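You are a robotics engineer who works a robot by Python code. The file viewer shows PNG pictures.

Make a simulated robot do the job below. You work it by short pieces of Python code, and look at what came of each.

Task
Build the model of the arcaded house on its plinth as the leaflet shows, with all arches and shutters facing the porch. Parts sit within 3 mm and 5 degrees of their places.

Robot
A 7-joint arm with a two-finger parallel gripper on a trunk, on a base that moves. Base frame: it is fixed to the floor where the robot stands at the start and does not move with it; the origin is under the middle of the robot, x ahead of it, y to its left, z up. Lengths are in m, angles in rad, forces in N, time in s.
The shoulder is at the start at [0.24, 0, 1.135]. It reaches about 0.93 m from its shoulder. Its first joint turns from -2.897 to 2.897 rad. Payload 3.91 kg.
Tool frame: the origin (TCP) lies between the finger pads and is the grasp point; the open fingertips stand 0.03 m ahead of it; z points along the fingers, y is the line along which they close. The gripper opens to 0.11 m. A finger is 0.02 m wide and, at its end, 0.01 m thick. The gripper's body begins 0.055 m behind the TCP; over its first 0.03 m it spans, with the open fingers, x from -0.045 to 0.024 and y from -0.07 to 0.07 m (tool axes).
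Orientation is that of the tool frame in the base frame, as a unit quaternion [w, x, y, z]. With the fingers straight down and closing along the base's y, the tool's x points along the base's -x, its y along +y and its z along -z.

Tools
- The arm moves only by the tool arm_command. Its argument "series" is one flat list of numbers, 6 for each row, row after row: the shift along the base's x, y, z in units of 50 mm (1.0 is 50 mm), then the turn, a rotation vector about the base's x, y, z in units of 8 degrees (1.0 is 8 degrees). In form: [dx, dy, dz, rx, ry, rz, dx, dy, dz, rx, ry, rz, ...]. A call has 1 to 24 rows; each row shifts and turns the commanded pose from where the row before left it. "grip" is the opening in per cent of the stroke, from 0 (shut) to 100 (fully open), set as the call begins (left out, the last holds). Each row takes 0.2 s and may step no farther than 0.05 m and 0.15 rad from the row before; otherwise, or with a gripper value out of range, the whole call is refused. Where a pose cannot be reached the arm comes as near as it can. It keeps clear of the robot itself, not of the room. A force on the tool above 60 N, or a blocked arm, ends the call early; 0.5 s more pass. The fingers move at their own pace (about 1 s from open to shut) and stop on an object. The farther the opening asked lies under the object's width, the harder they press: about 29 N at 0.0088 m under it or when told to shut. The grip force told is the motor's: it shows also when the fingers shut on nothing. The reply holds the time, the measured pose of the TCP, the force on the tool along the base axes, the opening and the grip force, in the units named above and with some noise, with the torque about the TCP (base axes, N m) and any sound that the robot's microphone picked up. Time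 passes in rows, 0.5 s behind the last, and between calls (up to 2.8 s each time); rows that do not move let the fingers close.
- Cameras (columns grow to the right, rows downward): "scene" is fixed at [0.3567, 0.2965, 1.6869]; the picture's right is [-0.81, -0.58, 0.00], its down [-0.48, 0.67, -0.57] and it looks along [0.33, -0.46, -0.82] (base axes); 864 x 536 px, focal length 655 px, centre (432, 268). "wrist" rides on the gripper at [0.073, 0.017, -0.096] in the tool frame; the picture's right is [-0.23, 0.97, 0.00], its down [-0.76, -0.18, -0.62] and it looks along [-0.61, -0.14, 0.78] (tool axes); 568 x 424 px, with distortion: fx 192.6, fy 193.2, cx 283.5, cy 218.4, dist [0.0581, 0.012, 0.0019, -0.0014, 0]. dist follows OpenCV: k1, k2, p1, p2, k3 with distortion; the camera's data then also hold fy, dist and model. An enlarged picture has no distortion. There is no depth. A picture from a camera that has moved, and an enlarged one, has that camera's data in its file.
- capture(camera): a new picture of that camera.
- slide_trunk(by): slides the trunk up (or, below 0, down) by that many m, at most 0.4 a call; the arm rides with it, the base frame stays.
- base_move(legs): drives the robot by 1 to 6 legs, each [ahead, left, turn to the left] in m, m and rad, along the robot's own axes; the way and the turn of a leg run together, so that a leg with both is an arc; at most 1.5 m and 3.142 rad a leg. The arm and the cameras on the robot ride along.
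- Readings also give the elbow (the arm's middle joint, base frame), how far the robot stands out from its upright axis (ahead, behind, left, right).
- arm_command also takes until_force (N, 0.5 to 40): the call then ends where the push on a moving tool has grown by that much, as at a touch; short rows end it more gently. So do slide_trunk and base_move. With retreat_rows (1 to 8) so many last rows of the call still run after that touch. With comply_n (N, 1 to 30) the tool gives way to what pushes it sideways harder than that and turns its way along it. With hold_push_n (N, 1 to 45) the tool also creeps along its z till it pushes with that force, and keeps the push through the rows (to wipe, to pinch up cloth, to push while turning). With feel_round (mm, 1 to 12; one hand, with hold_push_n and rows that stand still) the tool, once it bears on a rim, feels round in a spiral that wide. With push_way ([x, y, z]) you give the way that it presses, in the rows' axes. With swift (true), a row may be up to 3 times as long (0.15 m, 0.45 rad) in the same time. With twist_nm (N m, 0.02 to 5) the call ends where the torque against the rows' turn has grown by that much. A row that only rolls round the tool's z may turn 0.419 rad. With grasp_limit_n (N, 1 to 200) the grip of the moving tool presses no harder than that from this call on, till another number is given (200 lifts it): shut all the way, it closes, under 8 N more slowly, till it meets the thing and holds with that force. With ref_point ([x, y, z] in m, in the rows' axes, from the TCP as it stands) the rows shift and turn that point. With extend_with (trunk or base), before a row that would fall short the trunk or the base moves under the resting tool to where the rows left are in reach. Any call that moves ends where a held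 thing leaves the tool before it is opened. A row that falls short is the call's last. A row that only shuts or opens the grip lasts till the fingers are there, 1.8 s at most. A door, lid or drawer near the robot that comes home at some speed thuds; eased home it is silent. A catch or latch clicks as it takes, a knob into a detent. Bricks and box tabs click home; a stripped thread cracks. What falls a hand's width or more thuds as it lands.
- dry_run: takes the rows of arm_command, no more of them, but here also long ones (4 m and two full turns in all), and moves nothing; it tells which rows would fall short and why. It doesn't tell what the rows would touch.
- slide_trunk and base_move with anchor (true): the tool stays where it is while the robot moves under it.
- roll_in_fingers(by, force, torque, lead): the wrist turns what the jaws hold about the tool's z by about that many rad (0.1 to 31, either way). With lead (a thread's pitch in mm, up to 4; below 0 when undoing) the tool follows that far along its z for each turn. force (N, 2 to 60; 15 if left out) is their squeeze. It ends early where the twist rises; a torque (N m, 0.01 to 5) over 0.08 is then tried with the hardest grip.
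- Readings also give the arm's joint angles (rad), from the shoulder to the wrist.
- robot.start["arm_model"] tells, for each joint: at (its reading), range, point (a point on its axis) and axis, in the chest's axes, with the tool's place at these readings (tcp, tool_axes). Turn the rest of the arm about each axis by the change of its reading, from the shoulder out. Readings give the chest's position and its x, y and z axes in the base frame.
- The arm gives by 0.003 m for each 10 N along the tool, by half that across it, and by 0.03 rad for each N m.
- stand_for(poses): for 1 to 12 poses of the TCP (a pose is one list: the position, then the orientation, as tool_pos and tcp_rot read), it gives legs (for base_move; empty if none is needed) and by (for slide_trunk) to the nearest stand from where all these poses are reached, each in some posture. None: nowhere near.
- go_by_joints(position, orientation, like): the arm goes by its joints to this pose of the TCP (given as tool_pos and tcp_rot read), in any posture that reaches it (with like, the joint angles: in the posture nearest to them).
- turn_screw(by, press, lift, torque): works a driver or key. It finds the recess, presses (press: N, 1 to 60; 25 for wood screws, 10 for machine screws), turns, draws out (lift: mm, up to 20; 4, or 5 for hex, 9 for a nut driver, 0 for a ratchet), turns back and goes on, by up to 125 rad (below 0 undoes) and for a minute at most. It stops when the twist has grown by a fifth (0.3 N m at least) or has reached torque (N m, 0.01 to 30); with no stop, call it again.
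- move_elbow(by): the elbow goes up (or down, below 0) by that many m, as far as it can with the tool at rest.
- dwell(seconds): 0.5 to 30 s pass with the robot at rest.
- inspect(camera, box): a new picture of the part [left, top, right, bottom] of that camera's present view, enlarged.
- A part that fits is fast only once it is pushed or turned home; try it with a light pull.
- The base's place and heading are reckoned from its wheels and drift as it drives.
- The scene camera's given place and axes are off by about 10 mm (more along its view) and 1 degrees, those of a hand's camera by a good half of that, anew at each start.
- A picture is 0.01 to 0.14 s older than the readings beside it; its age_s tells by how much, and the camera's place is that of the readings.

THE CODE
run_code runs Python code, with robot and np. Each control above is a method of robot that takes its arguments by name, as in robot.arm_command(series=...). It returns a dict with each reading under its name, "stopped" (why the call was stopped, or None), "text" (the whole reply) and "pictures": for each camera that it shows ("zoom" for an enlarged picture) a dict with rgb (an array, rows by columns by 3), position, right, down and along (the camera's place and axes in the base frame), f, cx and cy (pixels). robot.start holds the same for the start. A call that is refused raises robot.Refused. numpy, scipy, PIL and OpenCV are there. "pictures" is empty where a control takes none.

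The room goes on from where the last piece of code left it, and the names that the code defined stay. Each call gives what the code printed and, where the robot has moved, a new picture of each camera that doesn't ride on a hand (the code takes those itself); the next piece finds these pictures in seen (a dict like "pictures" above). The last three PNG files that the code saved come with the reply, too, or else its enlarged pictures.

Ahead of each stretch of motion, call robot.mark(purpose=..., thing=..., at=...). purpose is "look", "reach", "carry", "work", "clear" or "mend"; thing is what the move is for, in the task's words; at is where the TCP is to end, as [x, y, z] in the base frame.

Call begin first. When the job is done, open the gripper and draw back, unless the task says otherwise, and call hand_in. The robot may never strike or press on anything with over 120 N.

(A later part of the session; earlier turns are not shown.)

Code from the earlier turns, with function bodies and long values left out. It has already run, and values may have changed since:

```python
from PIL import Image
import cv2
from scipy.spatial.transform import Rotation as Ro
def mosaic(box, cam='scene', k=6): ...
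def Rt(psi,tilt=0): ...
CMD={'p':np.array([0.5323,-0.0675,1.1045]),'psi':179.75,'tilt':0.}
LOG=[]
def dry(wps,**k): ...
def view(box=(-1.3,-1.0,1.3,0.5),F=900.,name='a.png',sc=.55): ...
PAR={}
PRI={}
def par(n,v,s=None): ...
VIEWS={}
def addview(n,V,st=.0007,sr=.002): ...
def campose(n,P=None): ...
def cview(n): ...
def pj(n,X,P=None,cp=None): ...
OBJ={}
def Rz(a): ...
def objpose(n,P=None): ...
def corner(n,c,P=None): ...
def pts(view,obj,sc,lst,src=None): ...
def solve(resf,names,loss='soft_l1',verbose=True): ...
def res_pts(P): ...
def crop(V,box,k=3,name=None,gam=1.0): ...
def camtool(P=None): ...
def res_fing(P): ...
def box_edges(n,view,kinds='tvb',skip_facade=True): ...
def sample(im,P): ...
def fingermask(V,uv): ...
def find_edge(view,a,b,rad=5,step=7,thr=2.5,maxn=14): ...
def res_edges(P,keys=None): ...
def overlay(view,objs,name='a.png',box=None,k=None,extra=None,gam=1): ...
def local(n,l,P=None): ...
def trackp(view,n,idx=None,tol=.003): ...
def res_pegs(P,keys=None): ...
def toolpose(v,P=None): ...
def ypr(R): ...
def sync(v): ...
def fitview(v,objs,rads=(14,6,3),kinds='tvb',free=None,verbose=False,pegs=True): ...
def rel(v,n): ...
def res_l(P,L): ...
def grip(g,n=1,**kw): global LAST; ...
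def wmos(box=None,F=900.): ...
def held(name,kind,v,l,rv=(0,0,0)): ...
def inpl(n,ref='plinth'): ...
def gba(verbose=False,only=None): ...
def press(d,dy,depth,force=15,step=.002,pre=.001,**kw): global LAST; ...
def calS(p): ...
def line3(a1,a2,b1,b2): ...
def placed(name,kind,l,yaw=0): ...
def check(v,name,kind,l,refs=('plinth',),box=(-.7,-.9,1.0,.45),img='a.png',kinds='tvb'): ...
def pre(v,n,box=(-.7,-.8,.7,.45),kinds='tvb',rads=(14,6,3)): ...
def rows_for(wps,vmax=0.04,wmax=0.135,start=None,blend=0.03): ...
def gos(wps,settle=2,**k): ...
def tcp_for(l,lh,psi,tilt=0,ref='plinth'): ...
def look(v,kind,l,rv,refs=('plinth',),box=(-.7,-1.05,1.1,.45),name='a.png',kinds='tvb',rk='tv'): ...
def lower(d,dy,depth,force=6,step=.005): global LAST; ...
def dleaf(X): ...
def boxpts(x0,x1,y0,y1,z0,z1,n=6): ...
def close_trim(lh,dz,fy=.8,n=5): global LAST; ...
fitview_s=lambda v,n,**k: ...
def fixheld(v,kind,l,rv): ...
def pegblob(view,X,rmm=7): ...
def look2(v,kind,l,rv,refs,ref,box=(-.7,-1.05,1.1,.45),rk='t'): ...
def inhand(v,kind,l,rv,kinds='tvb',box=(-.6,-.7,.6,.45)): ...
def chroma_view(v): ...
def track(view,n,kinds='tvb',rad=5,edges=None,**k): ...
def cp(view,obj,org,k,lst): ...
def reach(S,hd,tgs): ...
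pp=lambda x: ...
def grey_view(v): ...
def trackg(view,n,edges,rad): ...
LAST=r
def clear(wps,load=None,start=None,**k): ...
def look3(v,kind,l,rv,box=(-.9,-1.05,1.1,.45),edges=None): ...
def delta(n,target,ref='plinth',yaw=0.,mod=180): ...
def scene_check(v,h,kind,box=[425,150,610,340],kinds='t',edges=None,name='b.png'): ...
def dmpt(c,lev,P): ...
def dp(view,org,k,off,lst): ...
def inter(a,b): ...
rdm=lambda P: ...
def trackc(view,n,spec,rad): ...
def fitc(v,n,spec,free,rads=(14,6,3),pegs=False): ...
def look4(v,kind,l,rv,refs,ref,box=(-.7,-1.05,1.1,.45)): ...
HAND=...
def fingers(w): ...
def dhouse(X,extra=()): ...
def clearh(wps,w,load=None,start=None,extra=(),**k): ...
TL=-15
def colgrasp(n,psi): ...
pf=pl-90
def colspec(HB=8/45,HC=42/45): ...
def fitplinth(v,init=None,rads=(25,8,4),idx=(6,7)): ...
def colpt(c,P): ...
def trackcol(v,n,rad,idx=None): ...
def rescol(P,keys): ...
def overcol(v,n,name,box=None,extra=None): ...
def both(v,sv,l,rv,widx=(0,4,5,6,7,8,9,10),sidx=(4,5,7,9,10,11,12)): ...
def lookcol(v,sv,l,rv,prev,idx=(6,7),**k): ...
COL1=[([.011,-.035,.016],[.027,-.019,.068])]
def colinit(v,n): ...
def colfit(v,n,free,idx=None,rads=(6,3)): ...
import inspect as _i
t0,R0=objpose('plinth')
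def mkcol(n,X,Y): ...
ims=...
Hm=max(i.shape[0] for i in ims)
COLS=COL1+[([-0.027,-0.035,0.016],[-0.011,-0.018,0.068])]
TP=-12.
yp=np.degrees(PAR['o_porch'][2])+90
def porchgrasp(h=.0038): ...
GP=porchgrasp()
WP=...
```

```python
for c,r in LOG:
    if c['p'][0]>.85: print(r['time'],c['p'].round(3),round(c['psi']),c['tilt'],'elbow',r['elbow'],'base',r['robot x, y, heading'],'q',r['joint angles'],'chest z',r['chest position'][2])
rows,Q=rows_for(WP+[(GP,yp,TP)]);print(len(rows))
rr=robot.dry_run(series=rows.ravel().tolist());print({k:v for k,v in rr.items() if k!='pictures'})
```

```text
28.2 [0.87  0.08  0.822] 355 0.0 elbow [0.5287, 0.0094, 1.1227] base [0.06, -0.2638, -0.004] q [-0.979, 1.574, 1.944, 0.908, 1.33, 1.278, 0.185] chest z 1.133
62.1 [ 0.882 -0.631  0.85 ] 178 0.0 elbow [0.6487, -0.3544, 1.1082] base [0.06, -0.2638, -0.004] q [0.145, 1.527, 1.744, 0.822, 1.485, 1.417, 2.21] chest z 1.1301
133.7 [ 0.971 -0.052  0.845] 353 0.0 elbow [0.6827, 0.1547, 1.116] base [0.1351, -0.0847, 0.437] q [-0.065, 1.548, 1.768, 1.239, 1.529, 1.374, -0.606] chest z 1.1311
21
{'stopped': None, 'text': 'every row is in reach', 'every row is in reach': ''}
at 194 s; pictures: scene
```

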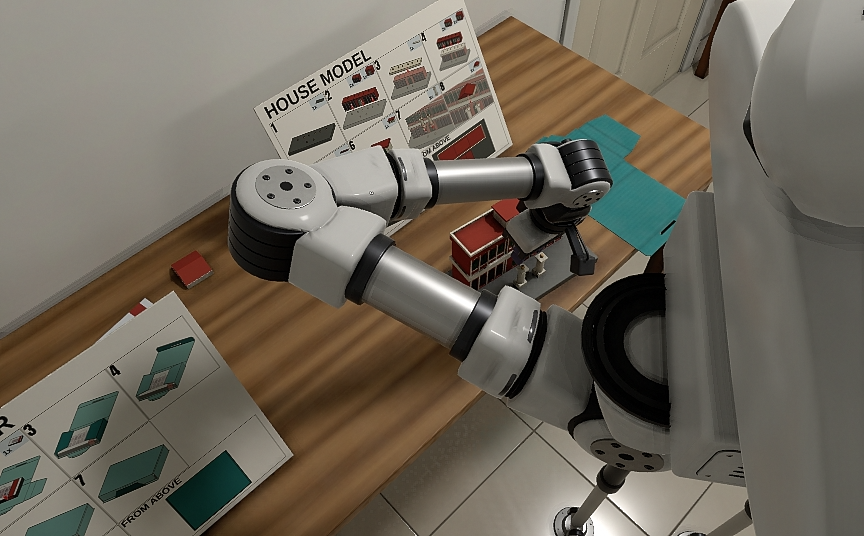

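```python
def armclear(wps,sw=(0,15),start=None,load=None,**k):
    rows,Q=rows_for(wps,start=start,**k);chest=np.array(LAST['chest position']);hd=LAST['robot x, y, heading'][2];S=chest+[.1*np.cos(hd),.1*np.sin(hd),0];out=[]
    for q in Q:
        R=Rt(q[3],q[4]);w=q[:3]-R[:,2]*.205;dv=w-S;D=np.linalg.norm(dv);left=np.cross([0,0,1],dv);left/=np.linalg.norm(left);upv=np.cross(dv/D,left);hh=np.sqrt(max(.362**2-D*D/4,0));fa=[]
        for s in sw:
            el=S+dv/2+hh*(left*np.cos(np.radians(s))+upv*np.sin(np.radians(s)));tt=np.linspace(0,1,25)
            fa.append((dleaf(el+tt[:,None]*(w-el))-np.where(tt<.4,.058,.045)).min())
        out.append([min(fa),dleaf(q[:3]-R[:,2]*np.linspace(.11,.26,8)[:,None]).min()-.05,dleaf(q[:3]+HAND@R.T).min(),D])
    print((np.array(out).T*1000).round().astype(int))
armclear(WP+[(GP,yp,TP)])
WP=[([.595,-.175,.918],167,-6),([.635,-.06,.92],185,-3),([.74,-.01,.935],200,-6),([.90,0.0,.935],215,-9),([1.03,.015,.905],242,TP),(GP+[0,0,.045],yp,TP)]
armclear(WP+[(GP,yp,TP)]);clearh(WP,.075,extra=COLS);dry(WP+[(GP,yp,TP)])
```

```text
[[112 114 132 160 182 195 201 201 192 180 165 141 112  85  62  45  35  31  25  38  43  45]
 [296 291 281 275 269 249 223 202 182 162 141 116  96  83  80  90 101  92  88  84  78  76]
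 [281 277 269 261 254 230 208 191 172 151 131 108  89  82  82  74  54  45  49  54  63  68]
 [291 289 288 282 279 281 290 303 317 333 353 384 425 466 508 549 588 628 667 697 704 706]]
[[112 114 133 163 186 199 199 183 161 137 115  96  80  66  52  41  37  39  43  45]
 [296 291 281 275 269 240 206 175 147 128 116 110  97  81  74  71  75  82  78  76]
 [281 277 269 261 255 219 187 157 130 112 102  95  73  65  58  35  38  52  63  68]
 [291 289 288 283 280 287 312 341 374 411 449 488 527 565 604 643 674 697 704 706]]
rows 18
[[  52   52   49   61   66   80   95  119  142  150  158  168  188  211  233  262  289  307  316]
 [  21   21   20   16   18   53   79  109  138  166  199  235  272  301  321  343  360  367  370]
 [1000 1000 1000 1000 1000 1000 1000 1000 1000 1000 1000 1000 1000 1000 1000 1000 1000 1000 1000]
 [ 281  277  269  261  255  219  187  157  130  112  102   95   73   65   57   35   38   48   55]
 [ 291  289  288  283  280  287  312  341  374  412  450  488  527  566  604  643  674  692  700]]
every row is in reach
at 194 s; pictures: scene
```

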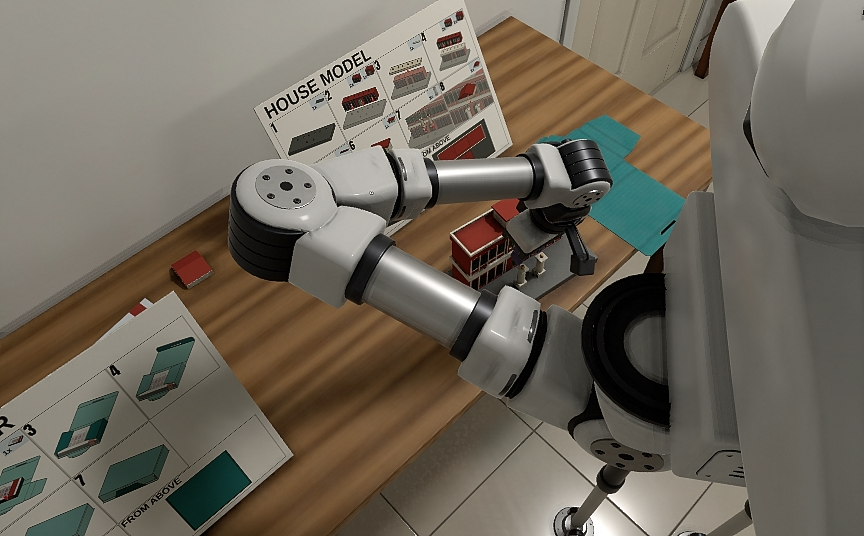

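```python
WP=[([.595,-.175,.918],167,-6),([.635,-.06,.92],185,-3),([.74,-.01,.935],198,-6),([.90,0.003,.935],212,-9),([1.03,.02,.905],238,TP),(GP+[0,0,.045],yp,TP)]
armclear(WP,vmax=.036)
robot.mark(purpose='reach',thing='porch roof',at=[float(x) for x in GP])
r=gos(WP,grip=68,vmax=.036)
print(r['elbow'])
addview('V74',view((-1.0,-.95,1.0,.3),name='b.png'),.004,.002)
```

```text
[[112 113 129 155 179 194 201 195 178 158 136 116  98  83  69  57  44  36  34  38  41]
 [296 291 283 276 271 257 224 195 168 144 126 114 108 105  89  80  78  77  80  83  85]
 [281 277 270 263 257 235 203 176 149 126 109 100  95  83  68  70  52  39  45  50  55]
 [291 289 288 284 281 282 296 322 349 379 412 446 481 515 550 586 622 656 679 693 700]]
t 198.6 stop None pos [1.0578, 0.0245, 0.8588] rot [0.083, -0.606, 0.789, 0.064] F [0.6, 0.4, 0.8] Tq [0.02, 0.01, 0.01] w 0.0744 0.0 q [0.152, 1.571, 1.888, 0.693, 1.534, 1.401, 1.41] chest z 1.1327
    ['mean force: [0.63, 0.51, 0.15]', "joints allow a turn about the tool's z of: [1.571, -4.363]"]
   cmd [1.0581 0.0317 0.8584] 255.22 -12.0
[0.705, 0.0895, 1.1207]
cam in cmd frame [ 0.0784  0.0162 -0.0964] [-0.2308 -0.7595 -0.6083  0.973  -0.1814 -0.1428 -0.0018 -0.6247  0.7808]
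cam in read frame [ 0.0716  0.0175 -0.0946]
at 199 s; pictures: scene, b.png
```

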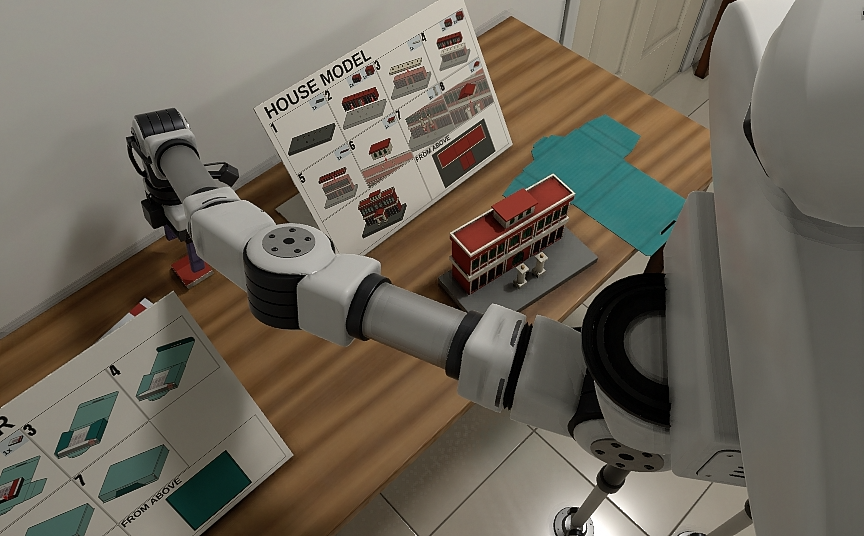

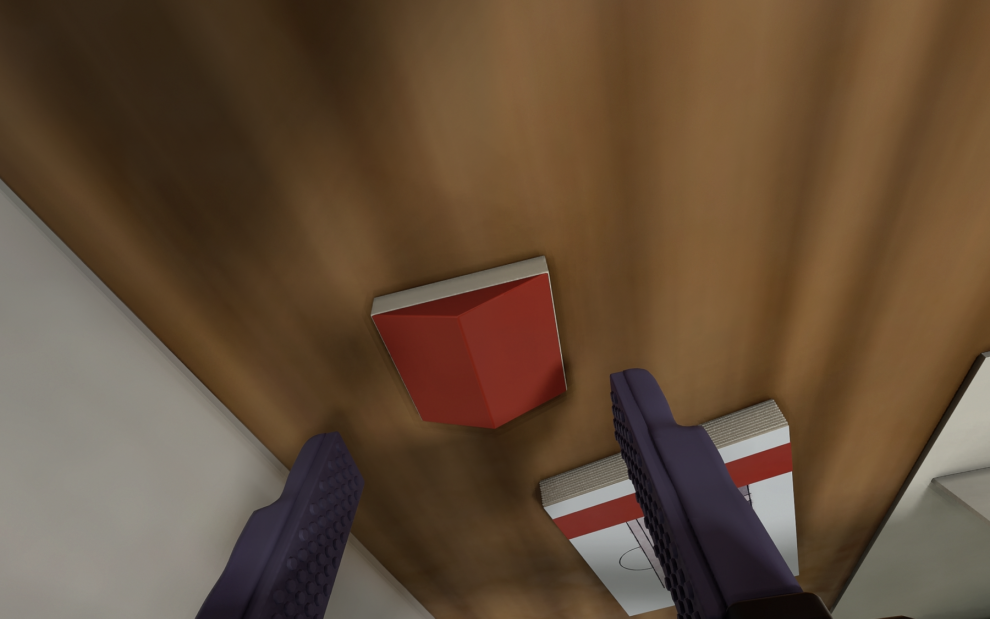

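```python
V=VIEWS['V74'];print(V['rgb'].shape)
box=[640,430,1080,820]
crop(V,box,3,'a.png',gam=.7)
S=mosaic([400,55,510,190]);Image.fromarray(S['rgb']).resize((1320,1620),Image.LANCZOS).save('b.png')
addview('S19',mosaic([425,150,610,340]));Image.fromarray(VIEWS['S19']['rgb']).save('c.png')
```

```text
(1125, 1800, 3)
at 199 s; pictures: a.png, b.png, c.png
```

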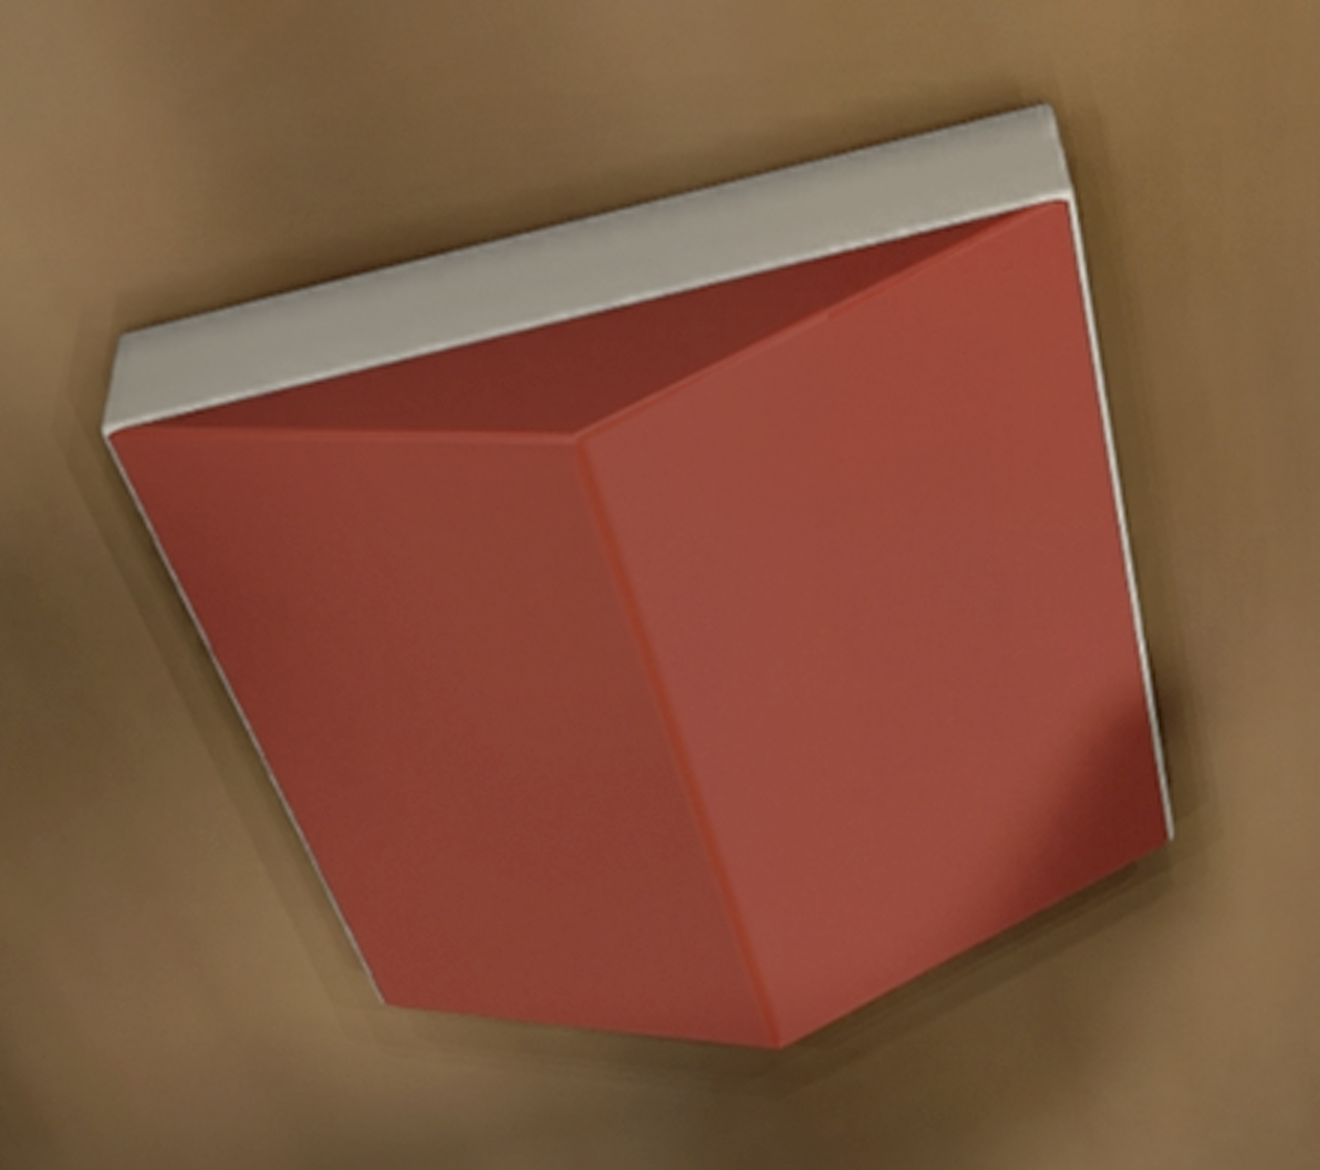

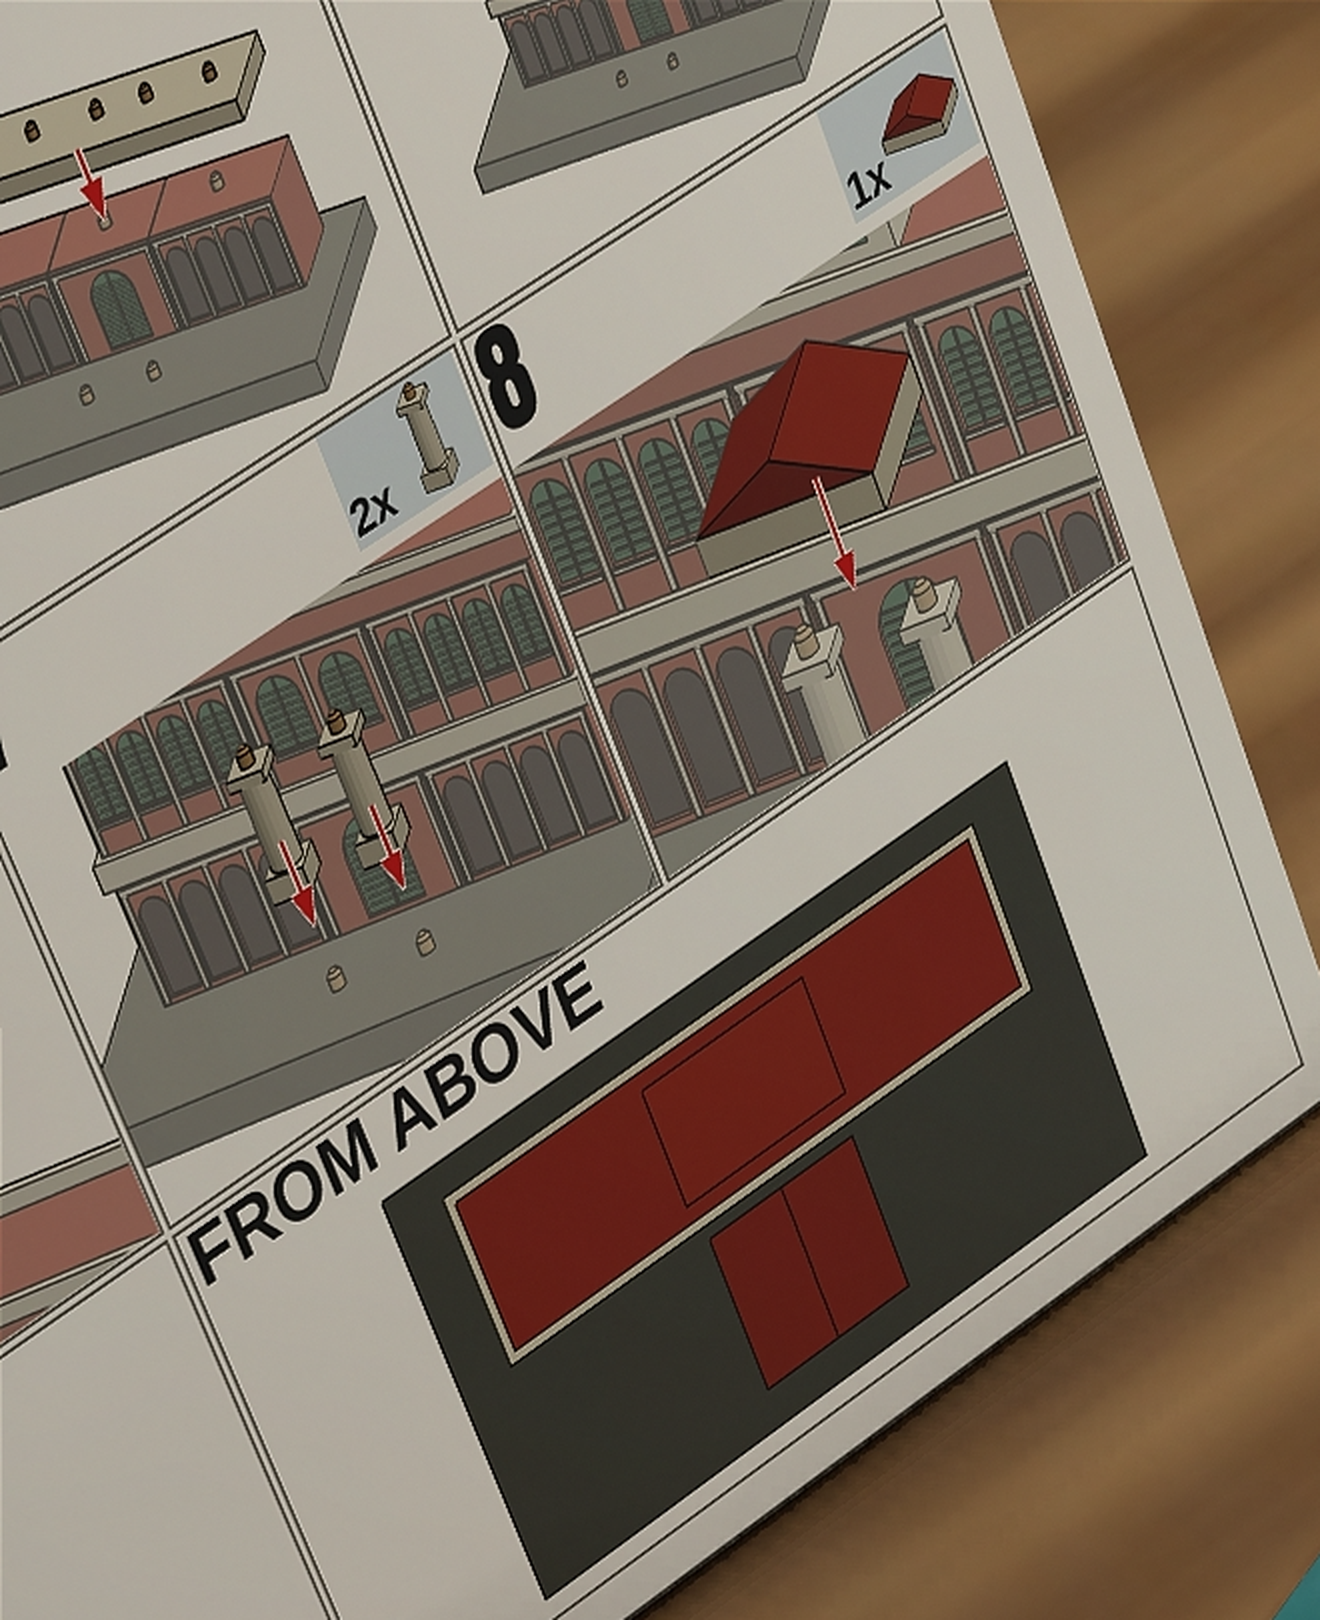

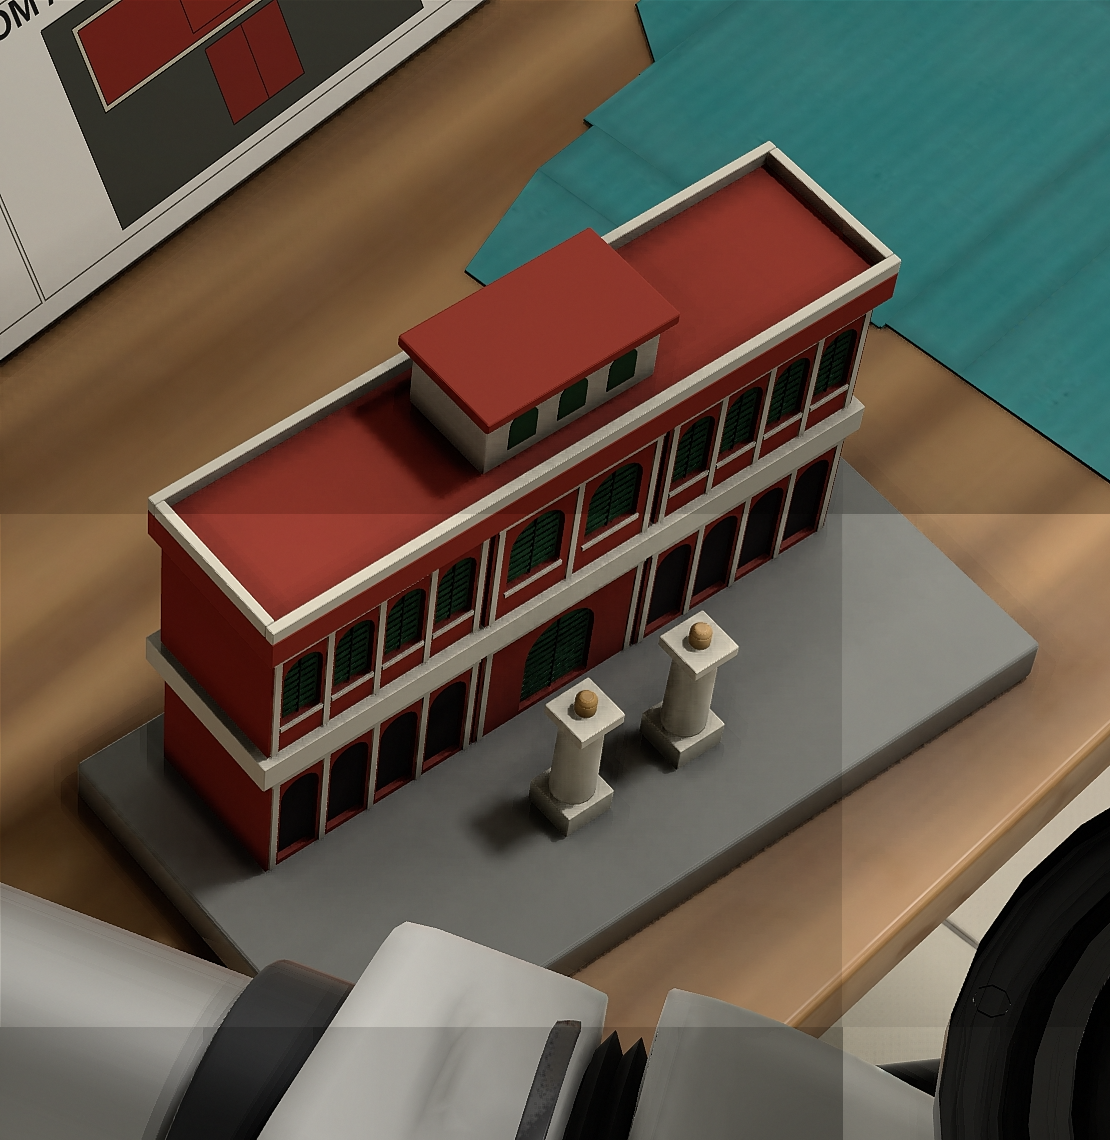

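```python
H=cv2.getPerspectiveTransform(np.float32([[383,1203],[1006,762],[1147,1155],[545,1598]]),np.float32([[-120,62],[120,62],[120,-62],[-120,-62]]))
print(cv2.perspectiveTransform(np.float32([[[710,1240],[852,1136],[909,1286],[767,1390],[511,1366],[1031,990]]]),H).round(1))
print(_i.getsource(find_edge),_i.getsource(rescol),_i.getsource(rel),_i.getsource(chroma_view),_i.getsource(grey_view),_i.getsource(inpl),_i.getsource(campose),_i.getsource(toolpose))
par('ps',[.0556,.0483,.010,.022],[.0006,.0006,.0006,.002])
def ppt(c,P):
    w,d,h,r=P['ps'];return [c[0]*w/2,c[1]*d/2,(0,h,r)[c[2]]]
print(R_:=objpose('porch')[1], toolpose('V74')[1])
pts=[(i,j,k) for i in(-1,1) for j in(-1,1) for k in(0,1)]+[(0,-1,2),(0,1,2)]
for c in pts: print(c,((pj('V74',local('porch',ppt(c,PAR)))[0]-box[:2]+.5)*3-.5).round())
```

```text
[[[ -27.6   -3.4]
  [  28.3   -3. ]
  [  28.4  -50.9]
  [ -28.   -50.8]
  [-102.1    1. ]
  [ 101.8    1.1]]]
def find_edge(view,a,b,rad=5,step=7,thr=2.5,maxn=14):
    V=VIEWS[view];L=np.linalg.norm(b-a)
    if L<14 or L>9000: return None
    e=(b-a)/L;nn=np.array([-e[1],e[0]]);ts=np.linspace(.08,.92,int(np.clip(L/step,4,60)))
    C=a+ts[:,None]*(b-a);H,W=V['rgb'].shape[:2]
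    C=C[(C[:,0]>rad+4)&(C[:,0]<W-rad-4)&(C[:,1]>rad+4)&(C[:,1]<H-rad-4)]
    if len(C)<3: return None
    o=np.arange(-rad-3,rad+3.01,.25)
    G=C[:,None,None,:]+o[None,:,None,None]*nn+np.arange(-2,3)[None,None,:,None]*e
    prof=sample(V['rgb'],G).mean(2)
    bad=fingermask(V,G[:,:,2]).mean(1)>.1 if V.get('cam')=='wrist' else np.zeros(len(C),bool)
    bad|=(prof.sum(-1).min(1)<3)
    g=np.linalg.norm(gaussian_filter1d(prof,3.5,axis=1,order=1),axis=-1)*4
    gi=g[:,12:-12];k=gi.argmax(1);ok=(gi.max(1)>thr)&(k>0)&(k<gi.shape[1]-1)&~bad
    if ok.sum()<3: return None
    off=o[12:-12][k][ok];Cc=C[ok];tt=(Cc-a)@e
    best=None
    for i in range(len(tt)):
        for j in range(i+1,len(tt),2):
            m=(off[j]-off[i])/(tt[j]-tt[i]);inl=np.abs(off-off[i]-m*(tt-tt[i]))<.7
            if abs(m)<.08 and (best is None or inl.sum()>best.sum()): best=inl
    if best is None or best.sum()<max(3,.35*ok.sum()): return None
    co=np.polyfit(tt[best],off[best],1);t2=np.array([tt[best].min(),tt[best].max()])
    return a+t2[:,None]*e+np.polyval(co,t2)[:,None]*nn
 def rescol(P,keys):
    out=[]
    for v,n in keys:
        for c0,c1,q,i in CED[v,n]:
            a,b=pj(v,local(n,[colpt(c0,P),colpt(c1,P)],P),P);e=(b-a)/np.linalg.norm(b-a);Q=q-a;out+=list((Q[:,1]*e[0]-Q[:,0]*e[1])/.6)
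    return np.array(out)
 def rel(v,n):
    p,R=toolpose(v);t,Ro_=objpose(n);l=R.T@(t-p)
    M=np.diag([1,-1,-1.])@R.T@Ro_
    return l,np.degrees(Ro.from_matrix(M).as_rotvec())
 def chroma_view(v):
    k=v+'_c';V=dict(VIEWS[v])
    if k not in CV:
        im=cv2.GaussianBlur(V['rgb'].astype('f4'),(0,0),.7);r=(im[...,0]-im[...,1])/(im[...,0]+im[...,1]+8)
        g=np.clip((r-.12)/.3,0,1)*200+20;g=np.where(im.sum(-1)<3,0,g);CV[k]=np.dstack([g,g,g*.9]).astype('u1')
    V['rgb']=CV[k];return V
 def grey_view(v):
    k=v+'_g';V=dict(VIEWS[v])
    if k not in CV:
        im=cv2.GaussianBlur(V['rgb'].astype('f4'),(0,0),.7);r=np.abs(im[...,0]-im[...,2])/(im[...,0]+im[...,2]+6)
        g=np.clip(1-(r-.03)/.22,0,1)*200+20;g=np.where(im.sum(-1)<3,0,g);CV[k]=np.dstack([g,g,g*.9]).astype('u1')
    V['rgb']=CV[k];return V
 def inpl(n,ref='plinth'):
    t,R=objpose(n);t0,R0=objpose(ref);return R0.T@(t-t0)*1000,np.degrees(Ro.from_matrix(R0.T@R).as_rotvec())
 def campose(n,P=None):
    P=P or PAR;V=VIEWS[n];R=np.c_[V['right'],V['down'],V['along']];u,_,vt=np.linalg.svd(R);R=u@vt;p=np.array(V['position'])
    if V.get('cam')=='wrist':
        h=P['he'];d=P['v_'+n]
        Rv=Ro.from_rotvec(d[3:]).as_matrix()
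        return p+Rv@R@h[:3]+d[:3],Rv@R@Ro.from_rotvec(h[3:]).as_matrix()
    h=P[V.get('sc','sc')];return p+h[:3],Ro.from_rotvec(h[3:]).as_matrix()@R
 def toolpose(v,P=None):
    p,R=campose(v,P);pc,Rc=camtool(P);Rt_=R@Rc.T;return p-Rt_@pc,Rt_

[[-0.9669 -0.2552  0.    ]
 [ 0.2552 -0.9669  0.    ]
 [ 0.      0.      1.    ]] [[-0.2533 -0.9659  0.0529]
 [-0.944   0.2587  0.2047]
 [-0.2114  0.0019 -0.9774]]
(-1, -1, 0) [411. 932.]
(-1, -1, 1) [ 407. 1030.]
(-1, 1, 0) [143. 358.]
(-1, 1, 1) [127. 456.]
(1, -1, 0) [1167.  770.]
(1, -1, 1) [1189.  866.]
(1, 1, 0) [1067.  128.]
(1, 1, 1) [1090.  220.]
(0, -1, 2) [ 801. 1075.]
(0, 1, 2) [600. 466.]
at 199 s; pictures: none, as the robot has not moved
```

```python
par('ps',[.048,.056,.010,.022],[.0003,.0003,.0004,.002])
def ppt(c,P):
    d,w,h,r=P['ps'];return [c[0]*d/2,c[1]*w/2,(0,h,r)[c[2]]]
OBJ['P']=dict(kind='porch',mode='table');par('o_P',[PAR['o_porch'][0],PAR['o_porch'][1],PAR['o_porch'][2]+np.pi/2],[.003,.003,.03])
# edges: (c0,c1,mode)
PE=[((1,-1,0),(1,1,0),'g'),((1,-1,1),(1,1,1),'r'),((1,-1,1),(-1,-1,1),'w'),((1,1,1),(-1,1,1),'w'),
    ((-1,-1,1),(-1,0,2),'r'),((-1,1,1),(-1,0,2),'r'),((1,-1,1),(1,0,2),'n'),((1,1,1),(1,0,2),'n'),((1,0,2),(-1,0,2),'n'),
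    ((1,-1,0),(1,-1,1),'g'),((1,1,0),(1,1,1),'g'),((1,1,0),(-1,1,0),'g'),((1,-1,0),(-1,-1,0),'g')]
PED={}
def trackP(v,n,rad,idx,modes={}):
    out=[]
    for i in idx:
        c0,c1,m=PE[i];m=modes.get(i,m);a,b=pj(v,local(n,[ppt(c0,PAR),ppt(c1,PAR)]))
        if m in 'nw': q=find_edge(v,a,b,rad,step=4)
        else:
            VIEWS['_t']=chroma_view(v) if m=='r' else grey_view(v);q=find_edge('_t',a,b,rad,step=4,thr=8);del VIEWS['_t']
        if q is not None: out.append((c0,c1,q,i))
    PED[v,n]=out
def resP(P,keys):
    out=[]
    for v,n in keys:
        for c0,c1,q,i in PED[v,n]:
            a,b=pj(v,local(n,[ppt(c0,P),ppt(c1,P)],P),P);e=(b-a)/np.linalg.norm(b-a);Q=q-a;out+=list((Q[:,1]*e[0]-Q[:,0]*e[1])/.7)
    return np.array(out)
def overP(v,n,name=None,k=3,extra=None,m=45):
    V=VIEWS[v];uv=pj(v,local(n,[ppt(c,PAR) for e in PE for c in e[:2]]));al=uv if extra is None else np.r_[uv,pj(v,extra)]
    box=[max(0,int(al[:,0].min()-m)),max(0,int(al[:,1].min()-m)),int(al[:,0].max()+m),int(al[:,1].max()+m)]
    im=crop(V,box,k,gam=.7).copy();tr=lambda p:tuple(int(round(x*8)) for x in (np.array(p)-box[:2]+.5)*k-.5)
    for i in range(len(PE)): cv2.line(im,tr(uv[2*i]),tr(uv[2*i+1]),(0,255,0),1,cv2.LINE_AA,3)
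    for l in PED.get((v,n),[]):
        for q in l[2]: cv2.circle(im,tr(q),20,(255,255,0),1,cv2.LINE_AA,3)
    if extra is not None:
        for q in pj(v,extra): cv2.circle(im,tr(q),16,(0,255,255),-1,cv2.LINE_AA,3)
    if name: Image.fromarray(im).save(name)
    return im
# coarse: corner clicks
clicks={(1,-1,1):(103,432),(1,1,1):(1073,195),(-1,-1,1):(383,1003),(-1,1,1):(1175,838),(1,0,2):(580,437),(-1,0,2):(779,1049),(1,-1,0):(122,335),(1,1,0):(1050,103)}
for c in clicks: print(c,((pj('V74',local('P',ppt(c,PAR)))[0]-box[:2]+.5)*3-.5).round())
```

```text
(1, -1, 1) [1094.  222.]
(1, 1, 1) [125. 459.]
(-1, -1, 1) [1192.  864.]
(-1, 1, 1) [ 404. 1029.]
(1, 0, 2) [601. 468.]
(-1, 0, 2) [ 800. 1073.]
(1, -1, 0) [1071.  130.]
(1, 1, 0) [141. 361.]
at 199 s; pictures: none, as the robot has not moved
```

```python
clicks={(c[0],-c[1],c[2]):(np.array(u)+.5)/3-.5+box[:2] for c,u in clicks.items()}
rc=lambda P:np.concatenate([pj('V74',local('P',ppt(c,P),P),P)[0]-u for c,u in clicks.items()])
print(PAR['v_V66']*1000,PAR['v_V73']*1000)
# object pose from the scene picture first
for rad in(10,5,3):
    trackP('S17','P',rad,(0,1,2,3,4,5,6,7,8,11,12),modes={0:'n',11:'n',12:'n',1:'n',4:'n',5:'n'});solve(lambda P:resP(P,[('S17','P')]),['o_P'],loss='cauchy',verbose=False)
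print(PAR['o_P'],resP(PAR,[('S17','P')]).round(1))
PRI['v_V74']=(np.zeros(6),np.array([.005,.005,.002,.002,.002,.004]))
solve(rc,['v_V74'])
for rad in(4,3):
    trackP('V74','P',rad,range(11));solve(lambda P:resP(P,[('V74','P'),('S17','P')]),['v_V74','o_P','ps'],loss='cauchy',verbose=rad==3)
print(resP(PAR,[('V74','P')]).round(1),rel('V74','P'))
overP('V74','P','a.png');overP('S17','P','b.png')
```

```text
[-1.6481  3.0574  0.3473 -0.0665  0.1949 -0.2384] [ 0.0533 -0.6822  1.0126 -0.6583  0.0942  1.9199]
[1.0594 0.0364 4.4584] [-0.   2.9  1.3  2.  -1.5 -0.9  1.4  0.5 -0.6  3.8 -1.  -0.2  0.9  0.3 -2.7 -2.   1.   1.5]
v_V74 [-0.1  1.2  1.4  0.5 -0.3  4.5] +- [0.4 0.3 0.4 1.9 1.9 2.1] 
v_V74 [ 0.1  2.2 -0.1 -0.   0.1  0.3] +- [0.4 0.3 0.4 1.8 1.8 2.7] 
o_P [1059.6   36.3 4457.1] +- [0.1 0.1 2.5] yaw 255.37
ps [47.9 55.6  9.8 21.2] +- [0.1 0.1 0.2 0.2] 
[-1.1  0.3 -2.8 -1.7 -0.5  0.2  2.4 -0.8  0.5 -1.  -1.7  2.   1.6  0.7 -2.1  0.1 -1.6 -0.4  0.6  0.2 -0.1  0.7] (array([0.0075, 0.0005, 0.0702]), array([  0.077 , -12.2042,   0.3636]))
at 199 s; pictures: a.png, b.png
```

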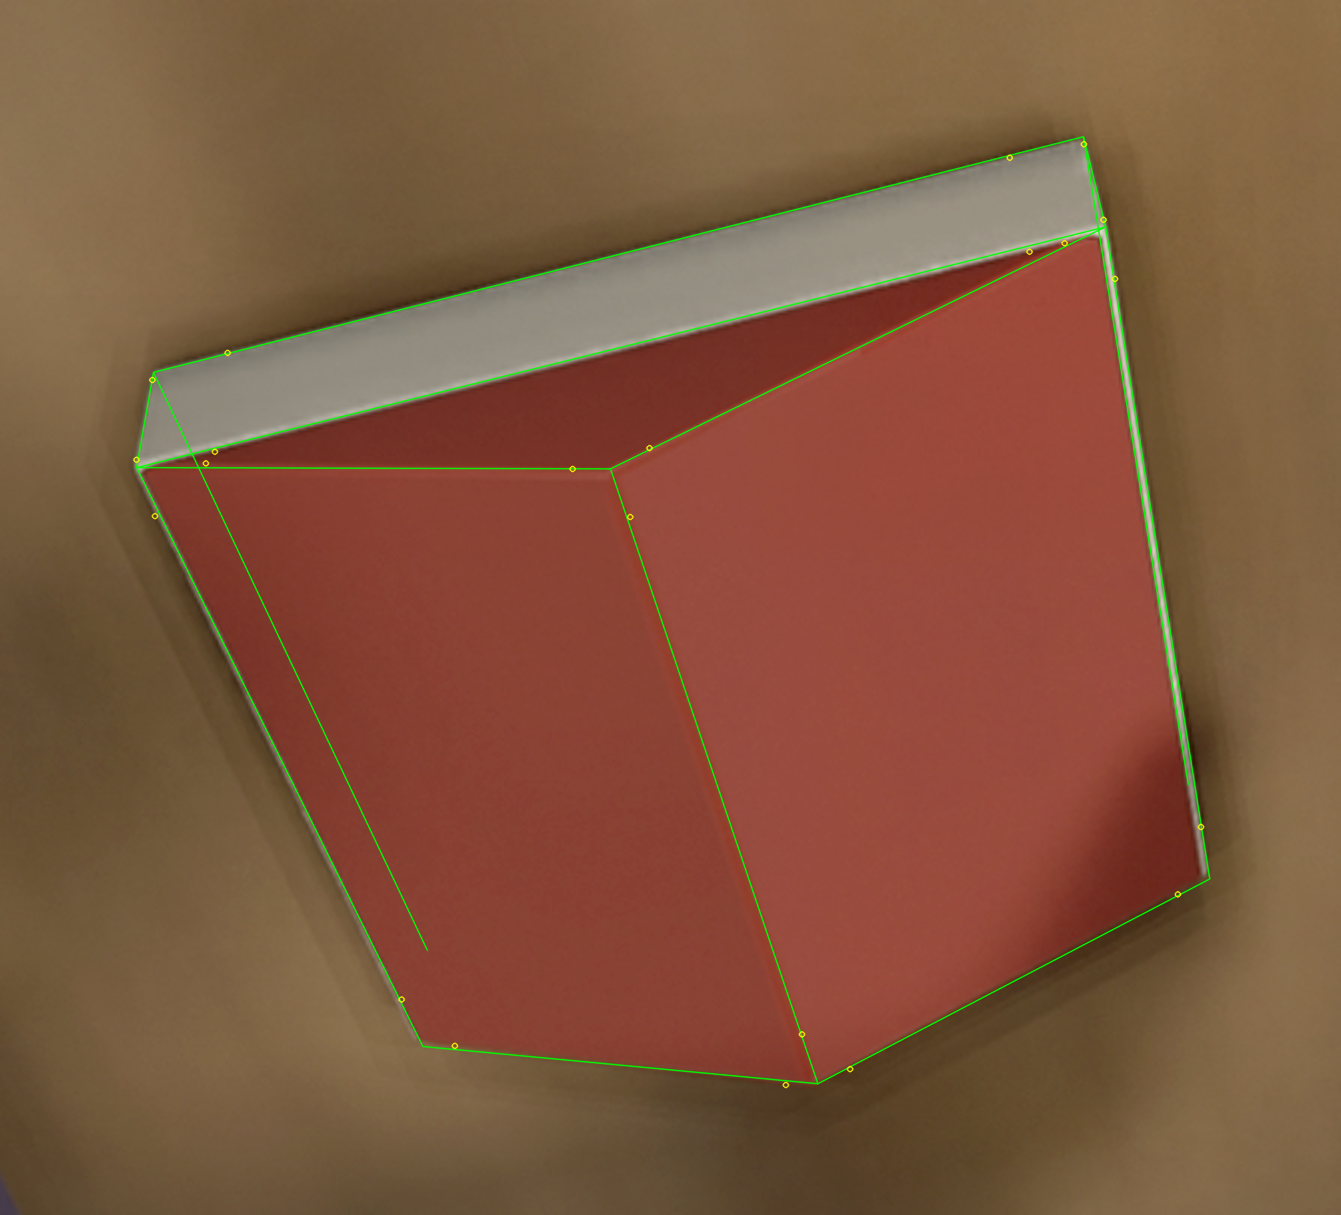

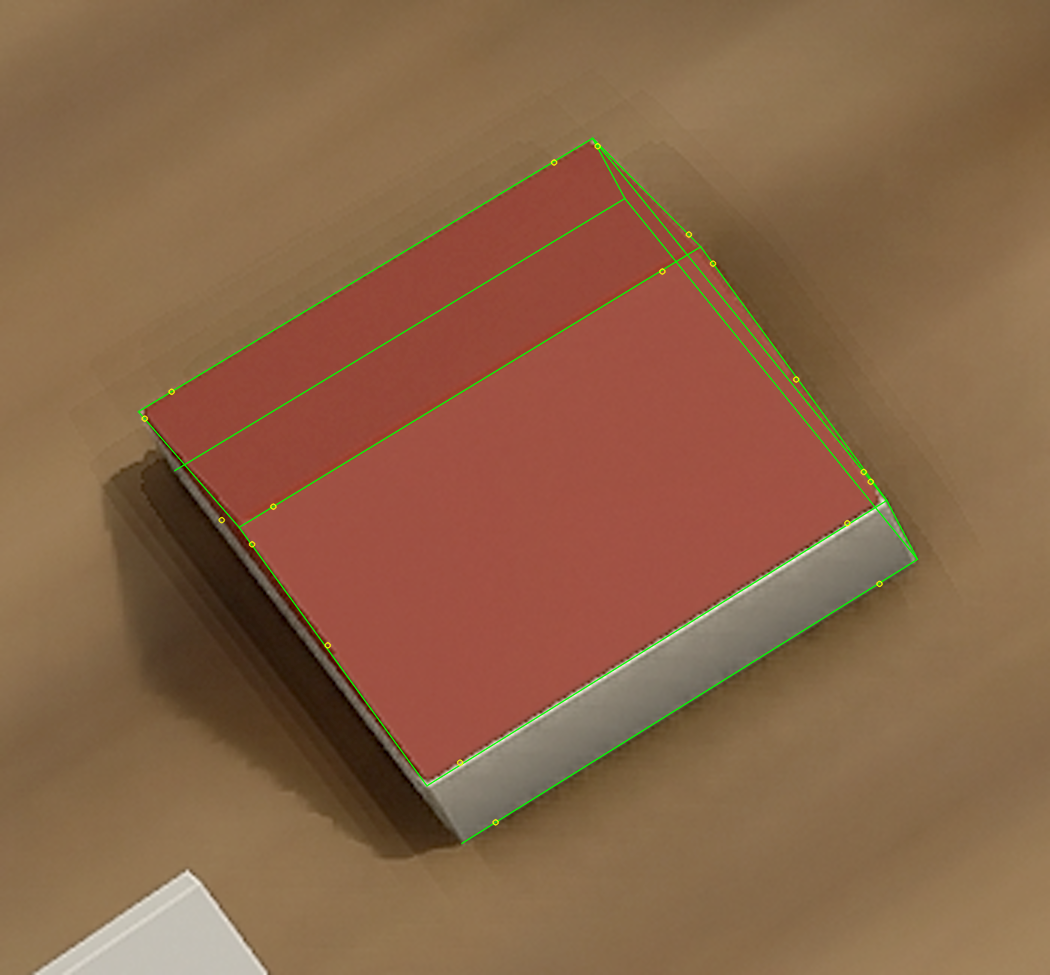

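```python
sync('V74')
yp=np.degrees(PAR['o_P'][2])
GP=local('P',[0,0,.0036])-Rt(yp,TP)@[0,0,.0228]
print(GP,GP-CMD['p'])
r=gos([(GP+[0,0,.002],yp,TP)],vmax=.016,settle=1)
addview('V75',view((-1.0,-.95,1.0,.3),name=None),.004,.002);PAR['v_V75']=PAR['v_V74'].copy();PRI['v_V75']=PRI['v_V74']
for rad in(22,10,5,3):
    trackP('V75','P',rad,range(11) if rad<20 else (0,1,4,5,9,10));solve(lambda P:resP(P,[('V75','P')]),['v_V75'],loss='cauchy',verbose=rad==3)
print(resP(PAR,[('V75','P')]).round(1),rel('V75','P'))
t,R=toolpose('V75');print('tip centre in roof frame',objpose('P')[1].T@(t+R[:,2]*.0228-objpose('P')[0])*1000)
overP('V75','P','a.png',k=2,m=90)
```

```text
sync [ 0.1161 -2.7523 -0.8953] -0.2 lean [-0.11 -0.2   0.02]
[1.0584 0.0317 0.8132] [ 0.0001  0.0028 -0.0443]
t 199.9 stop None pos [1.061, 0.0262, 0.815] rot [0.082, -0.608, 0.787, 0.064] F [-0.5, 0.6, -0.3] Tq [0.03, -0.04, 0.01] w 0.0744 0.1 q [0.19, 1.499, 1.902, 0.606, 1.55, 1.349, 1.435] chest z 1.1327
    ["joints allow a turn about the tool's z of: [1.571, -4.363]"]
   cmd [1.0584 0.0317 0.8152] 255.37 -12.0
cam in cmd frame [ 0.0758  0.0143 -0.097 ] [-0.2259 -0.7614 -0.6077  0.9741 -0.1763 -0.1412  0.0003 -0.6239  0.7815]
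cam in read frame [ 0.0712  0.0184 -0.0962]
v_V75 [-1.3  2.4 -1.   1.4  0.5  0.5] +- [0.2 0.2 0.2 1.6 1.7 1.8] 
[-1.2 -0.  -3.2 -2.  -0.5  0.5  1.4 -1.   2.3 -0.4 -1.1  1.9  2.5  0.6 -3.3  0.6 -2.2 -1.1  0.4 -0.4  0.6  0.7] (array([0.0009, 0.001 , 0.0277]), array([  0.0059, -12.1867,  -0.0787]))
tip centre in roof frame [0.193  0.971  5.0165]
at 200 s; pictures: scene, a.png
```

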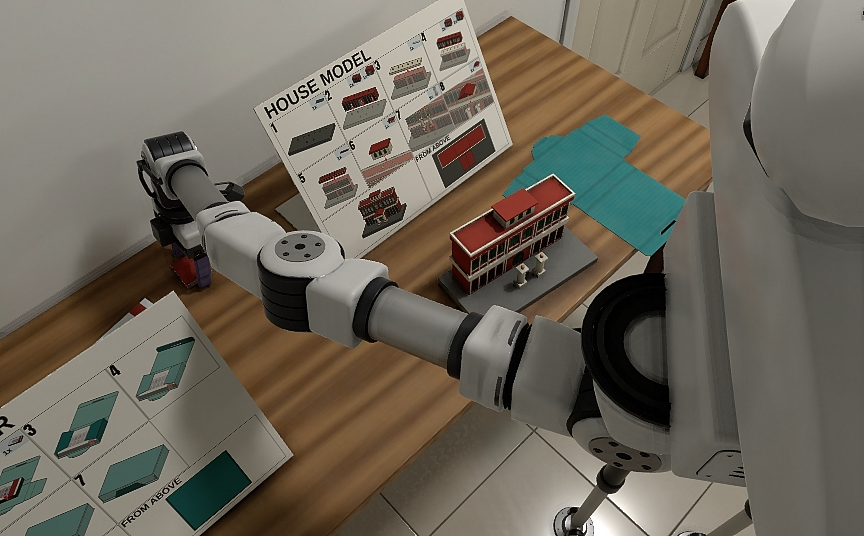

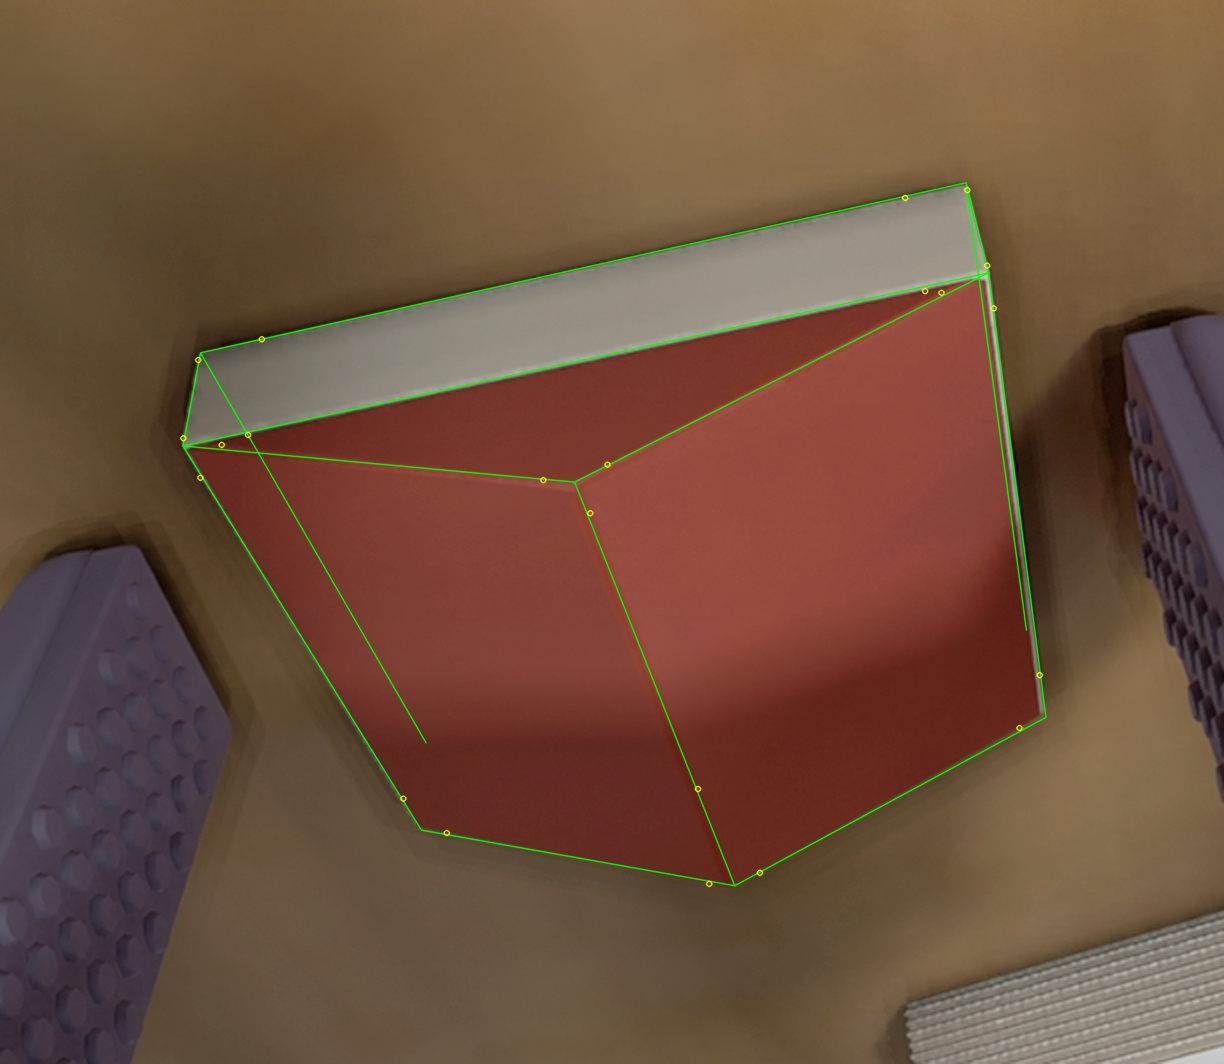

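```python
lhP,rvP=rel('V75','P')
r=close_trim(lhP,.0014)
addview('V76',view((-1.0,-.95,1.0,.3),name=None),.004,.002);PAR['v_V76']=PAR['v_V75'].copy()
def inhandP(v,l,rv,rads=(12,6,3),idx=range(11),sr=.02):
    n='h'+v;held(n,'porch',v,l,rv);PRI['o_'+n]=(PRI['o_'+n][0],np.array([.003,.003,.003,.03,sr,sr]))
    for rad in rads:
        trackP(v,n,rad,idx);solve(lambda P:resP(P,[(v,n)]),['o_'+n],loss='cauchy',verbose=False)
    a=rel(v,n);print([e[3] for e in PED[v,n]],resP(PAR,[(v,n)]).round(1),'in hand',(a[0]*1000).round(2),a[1].round(2));return a
aP=inhandP('V76',np.array([.0006,0.0002,.0263]),rvP,idx=(0,1,4,5,6,7,8,9,10))
overP('V76','hV76','a.png',k=2,m=90)
```

```text
t 201.2 stop None pos [1.0577, 0.0279, 0.8141] rot [0.083, -0.607, 0.787, 0.064] F [0.8, -0.2, -0.8] Tq [-0.03, -0.02, 0.0] w 0.0555 29.2 q [0.18, 1.501, 1.904, 0.621, 1.552, 1.347, 1.426] chest z 1.1327
    ['mean force: [-0.08, -0.18, -0.27]', "joints allow a turn about the tool's z of: [1.571, -4.363]"]
cam in cmd frame [ 0.075   0.0164 -0.0969] [-0.2268 -0.76   -0.609   0.9739 -0.1768 -0.1421  0.0004 -0.6255  0.7803]
cam in read frame [ 0.0712  0.0174 -0.0959]
[0, 1, 4, 5, 6, 7, 8, 9, 10] [-0.7  0.  -2.7 -1.9  1.2 -1.4 -1.8  1.8  3.   1.3 -3.2  0.7 -0.4 -1.2  0.  -0.   0.1  1. ] in hand [ 1.36  0.12 26.7 ] [  0.22 -12.2   -0.02]
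at 201 s; pictures: scene, a.png
```

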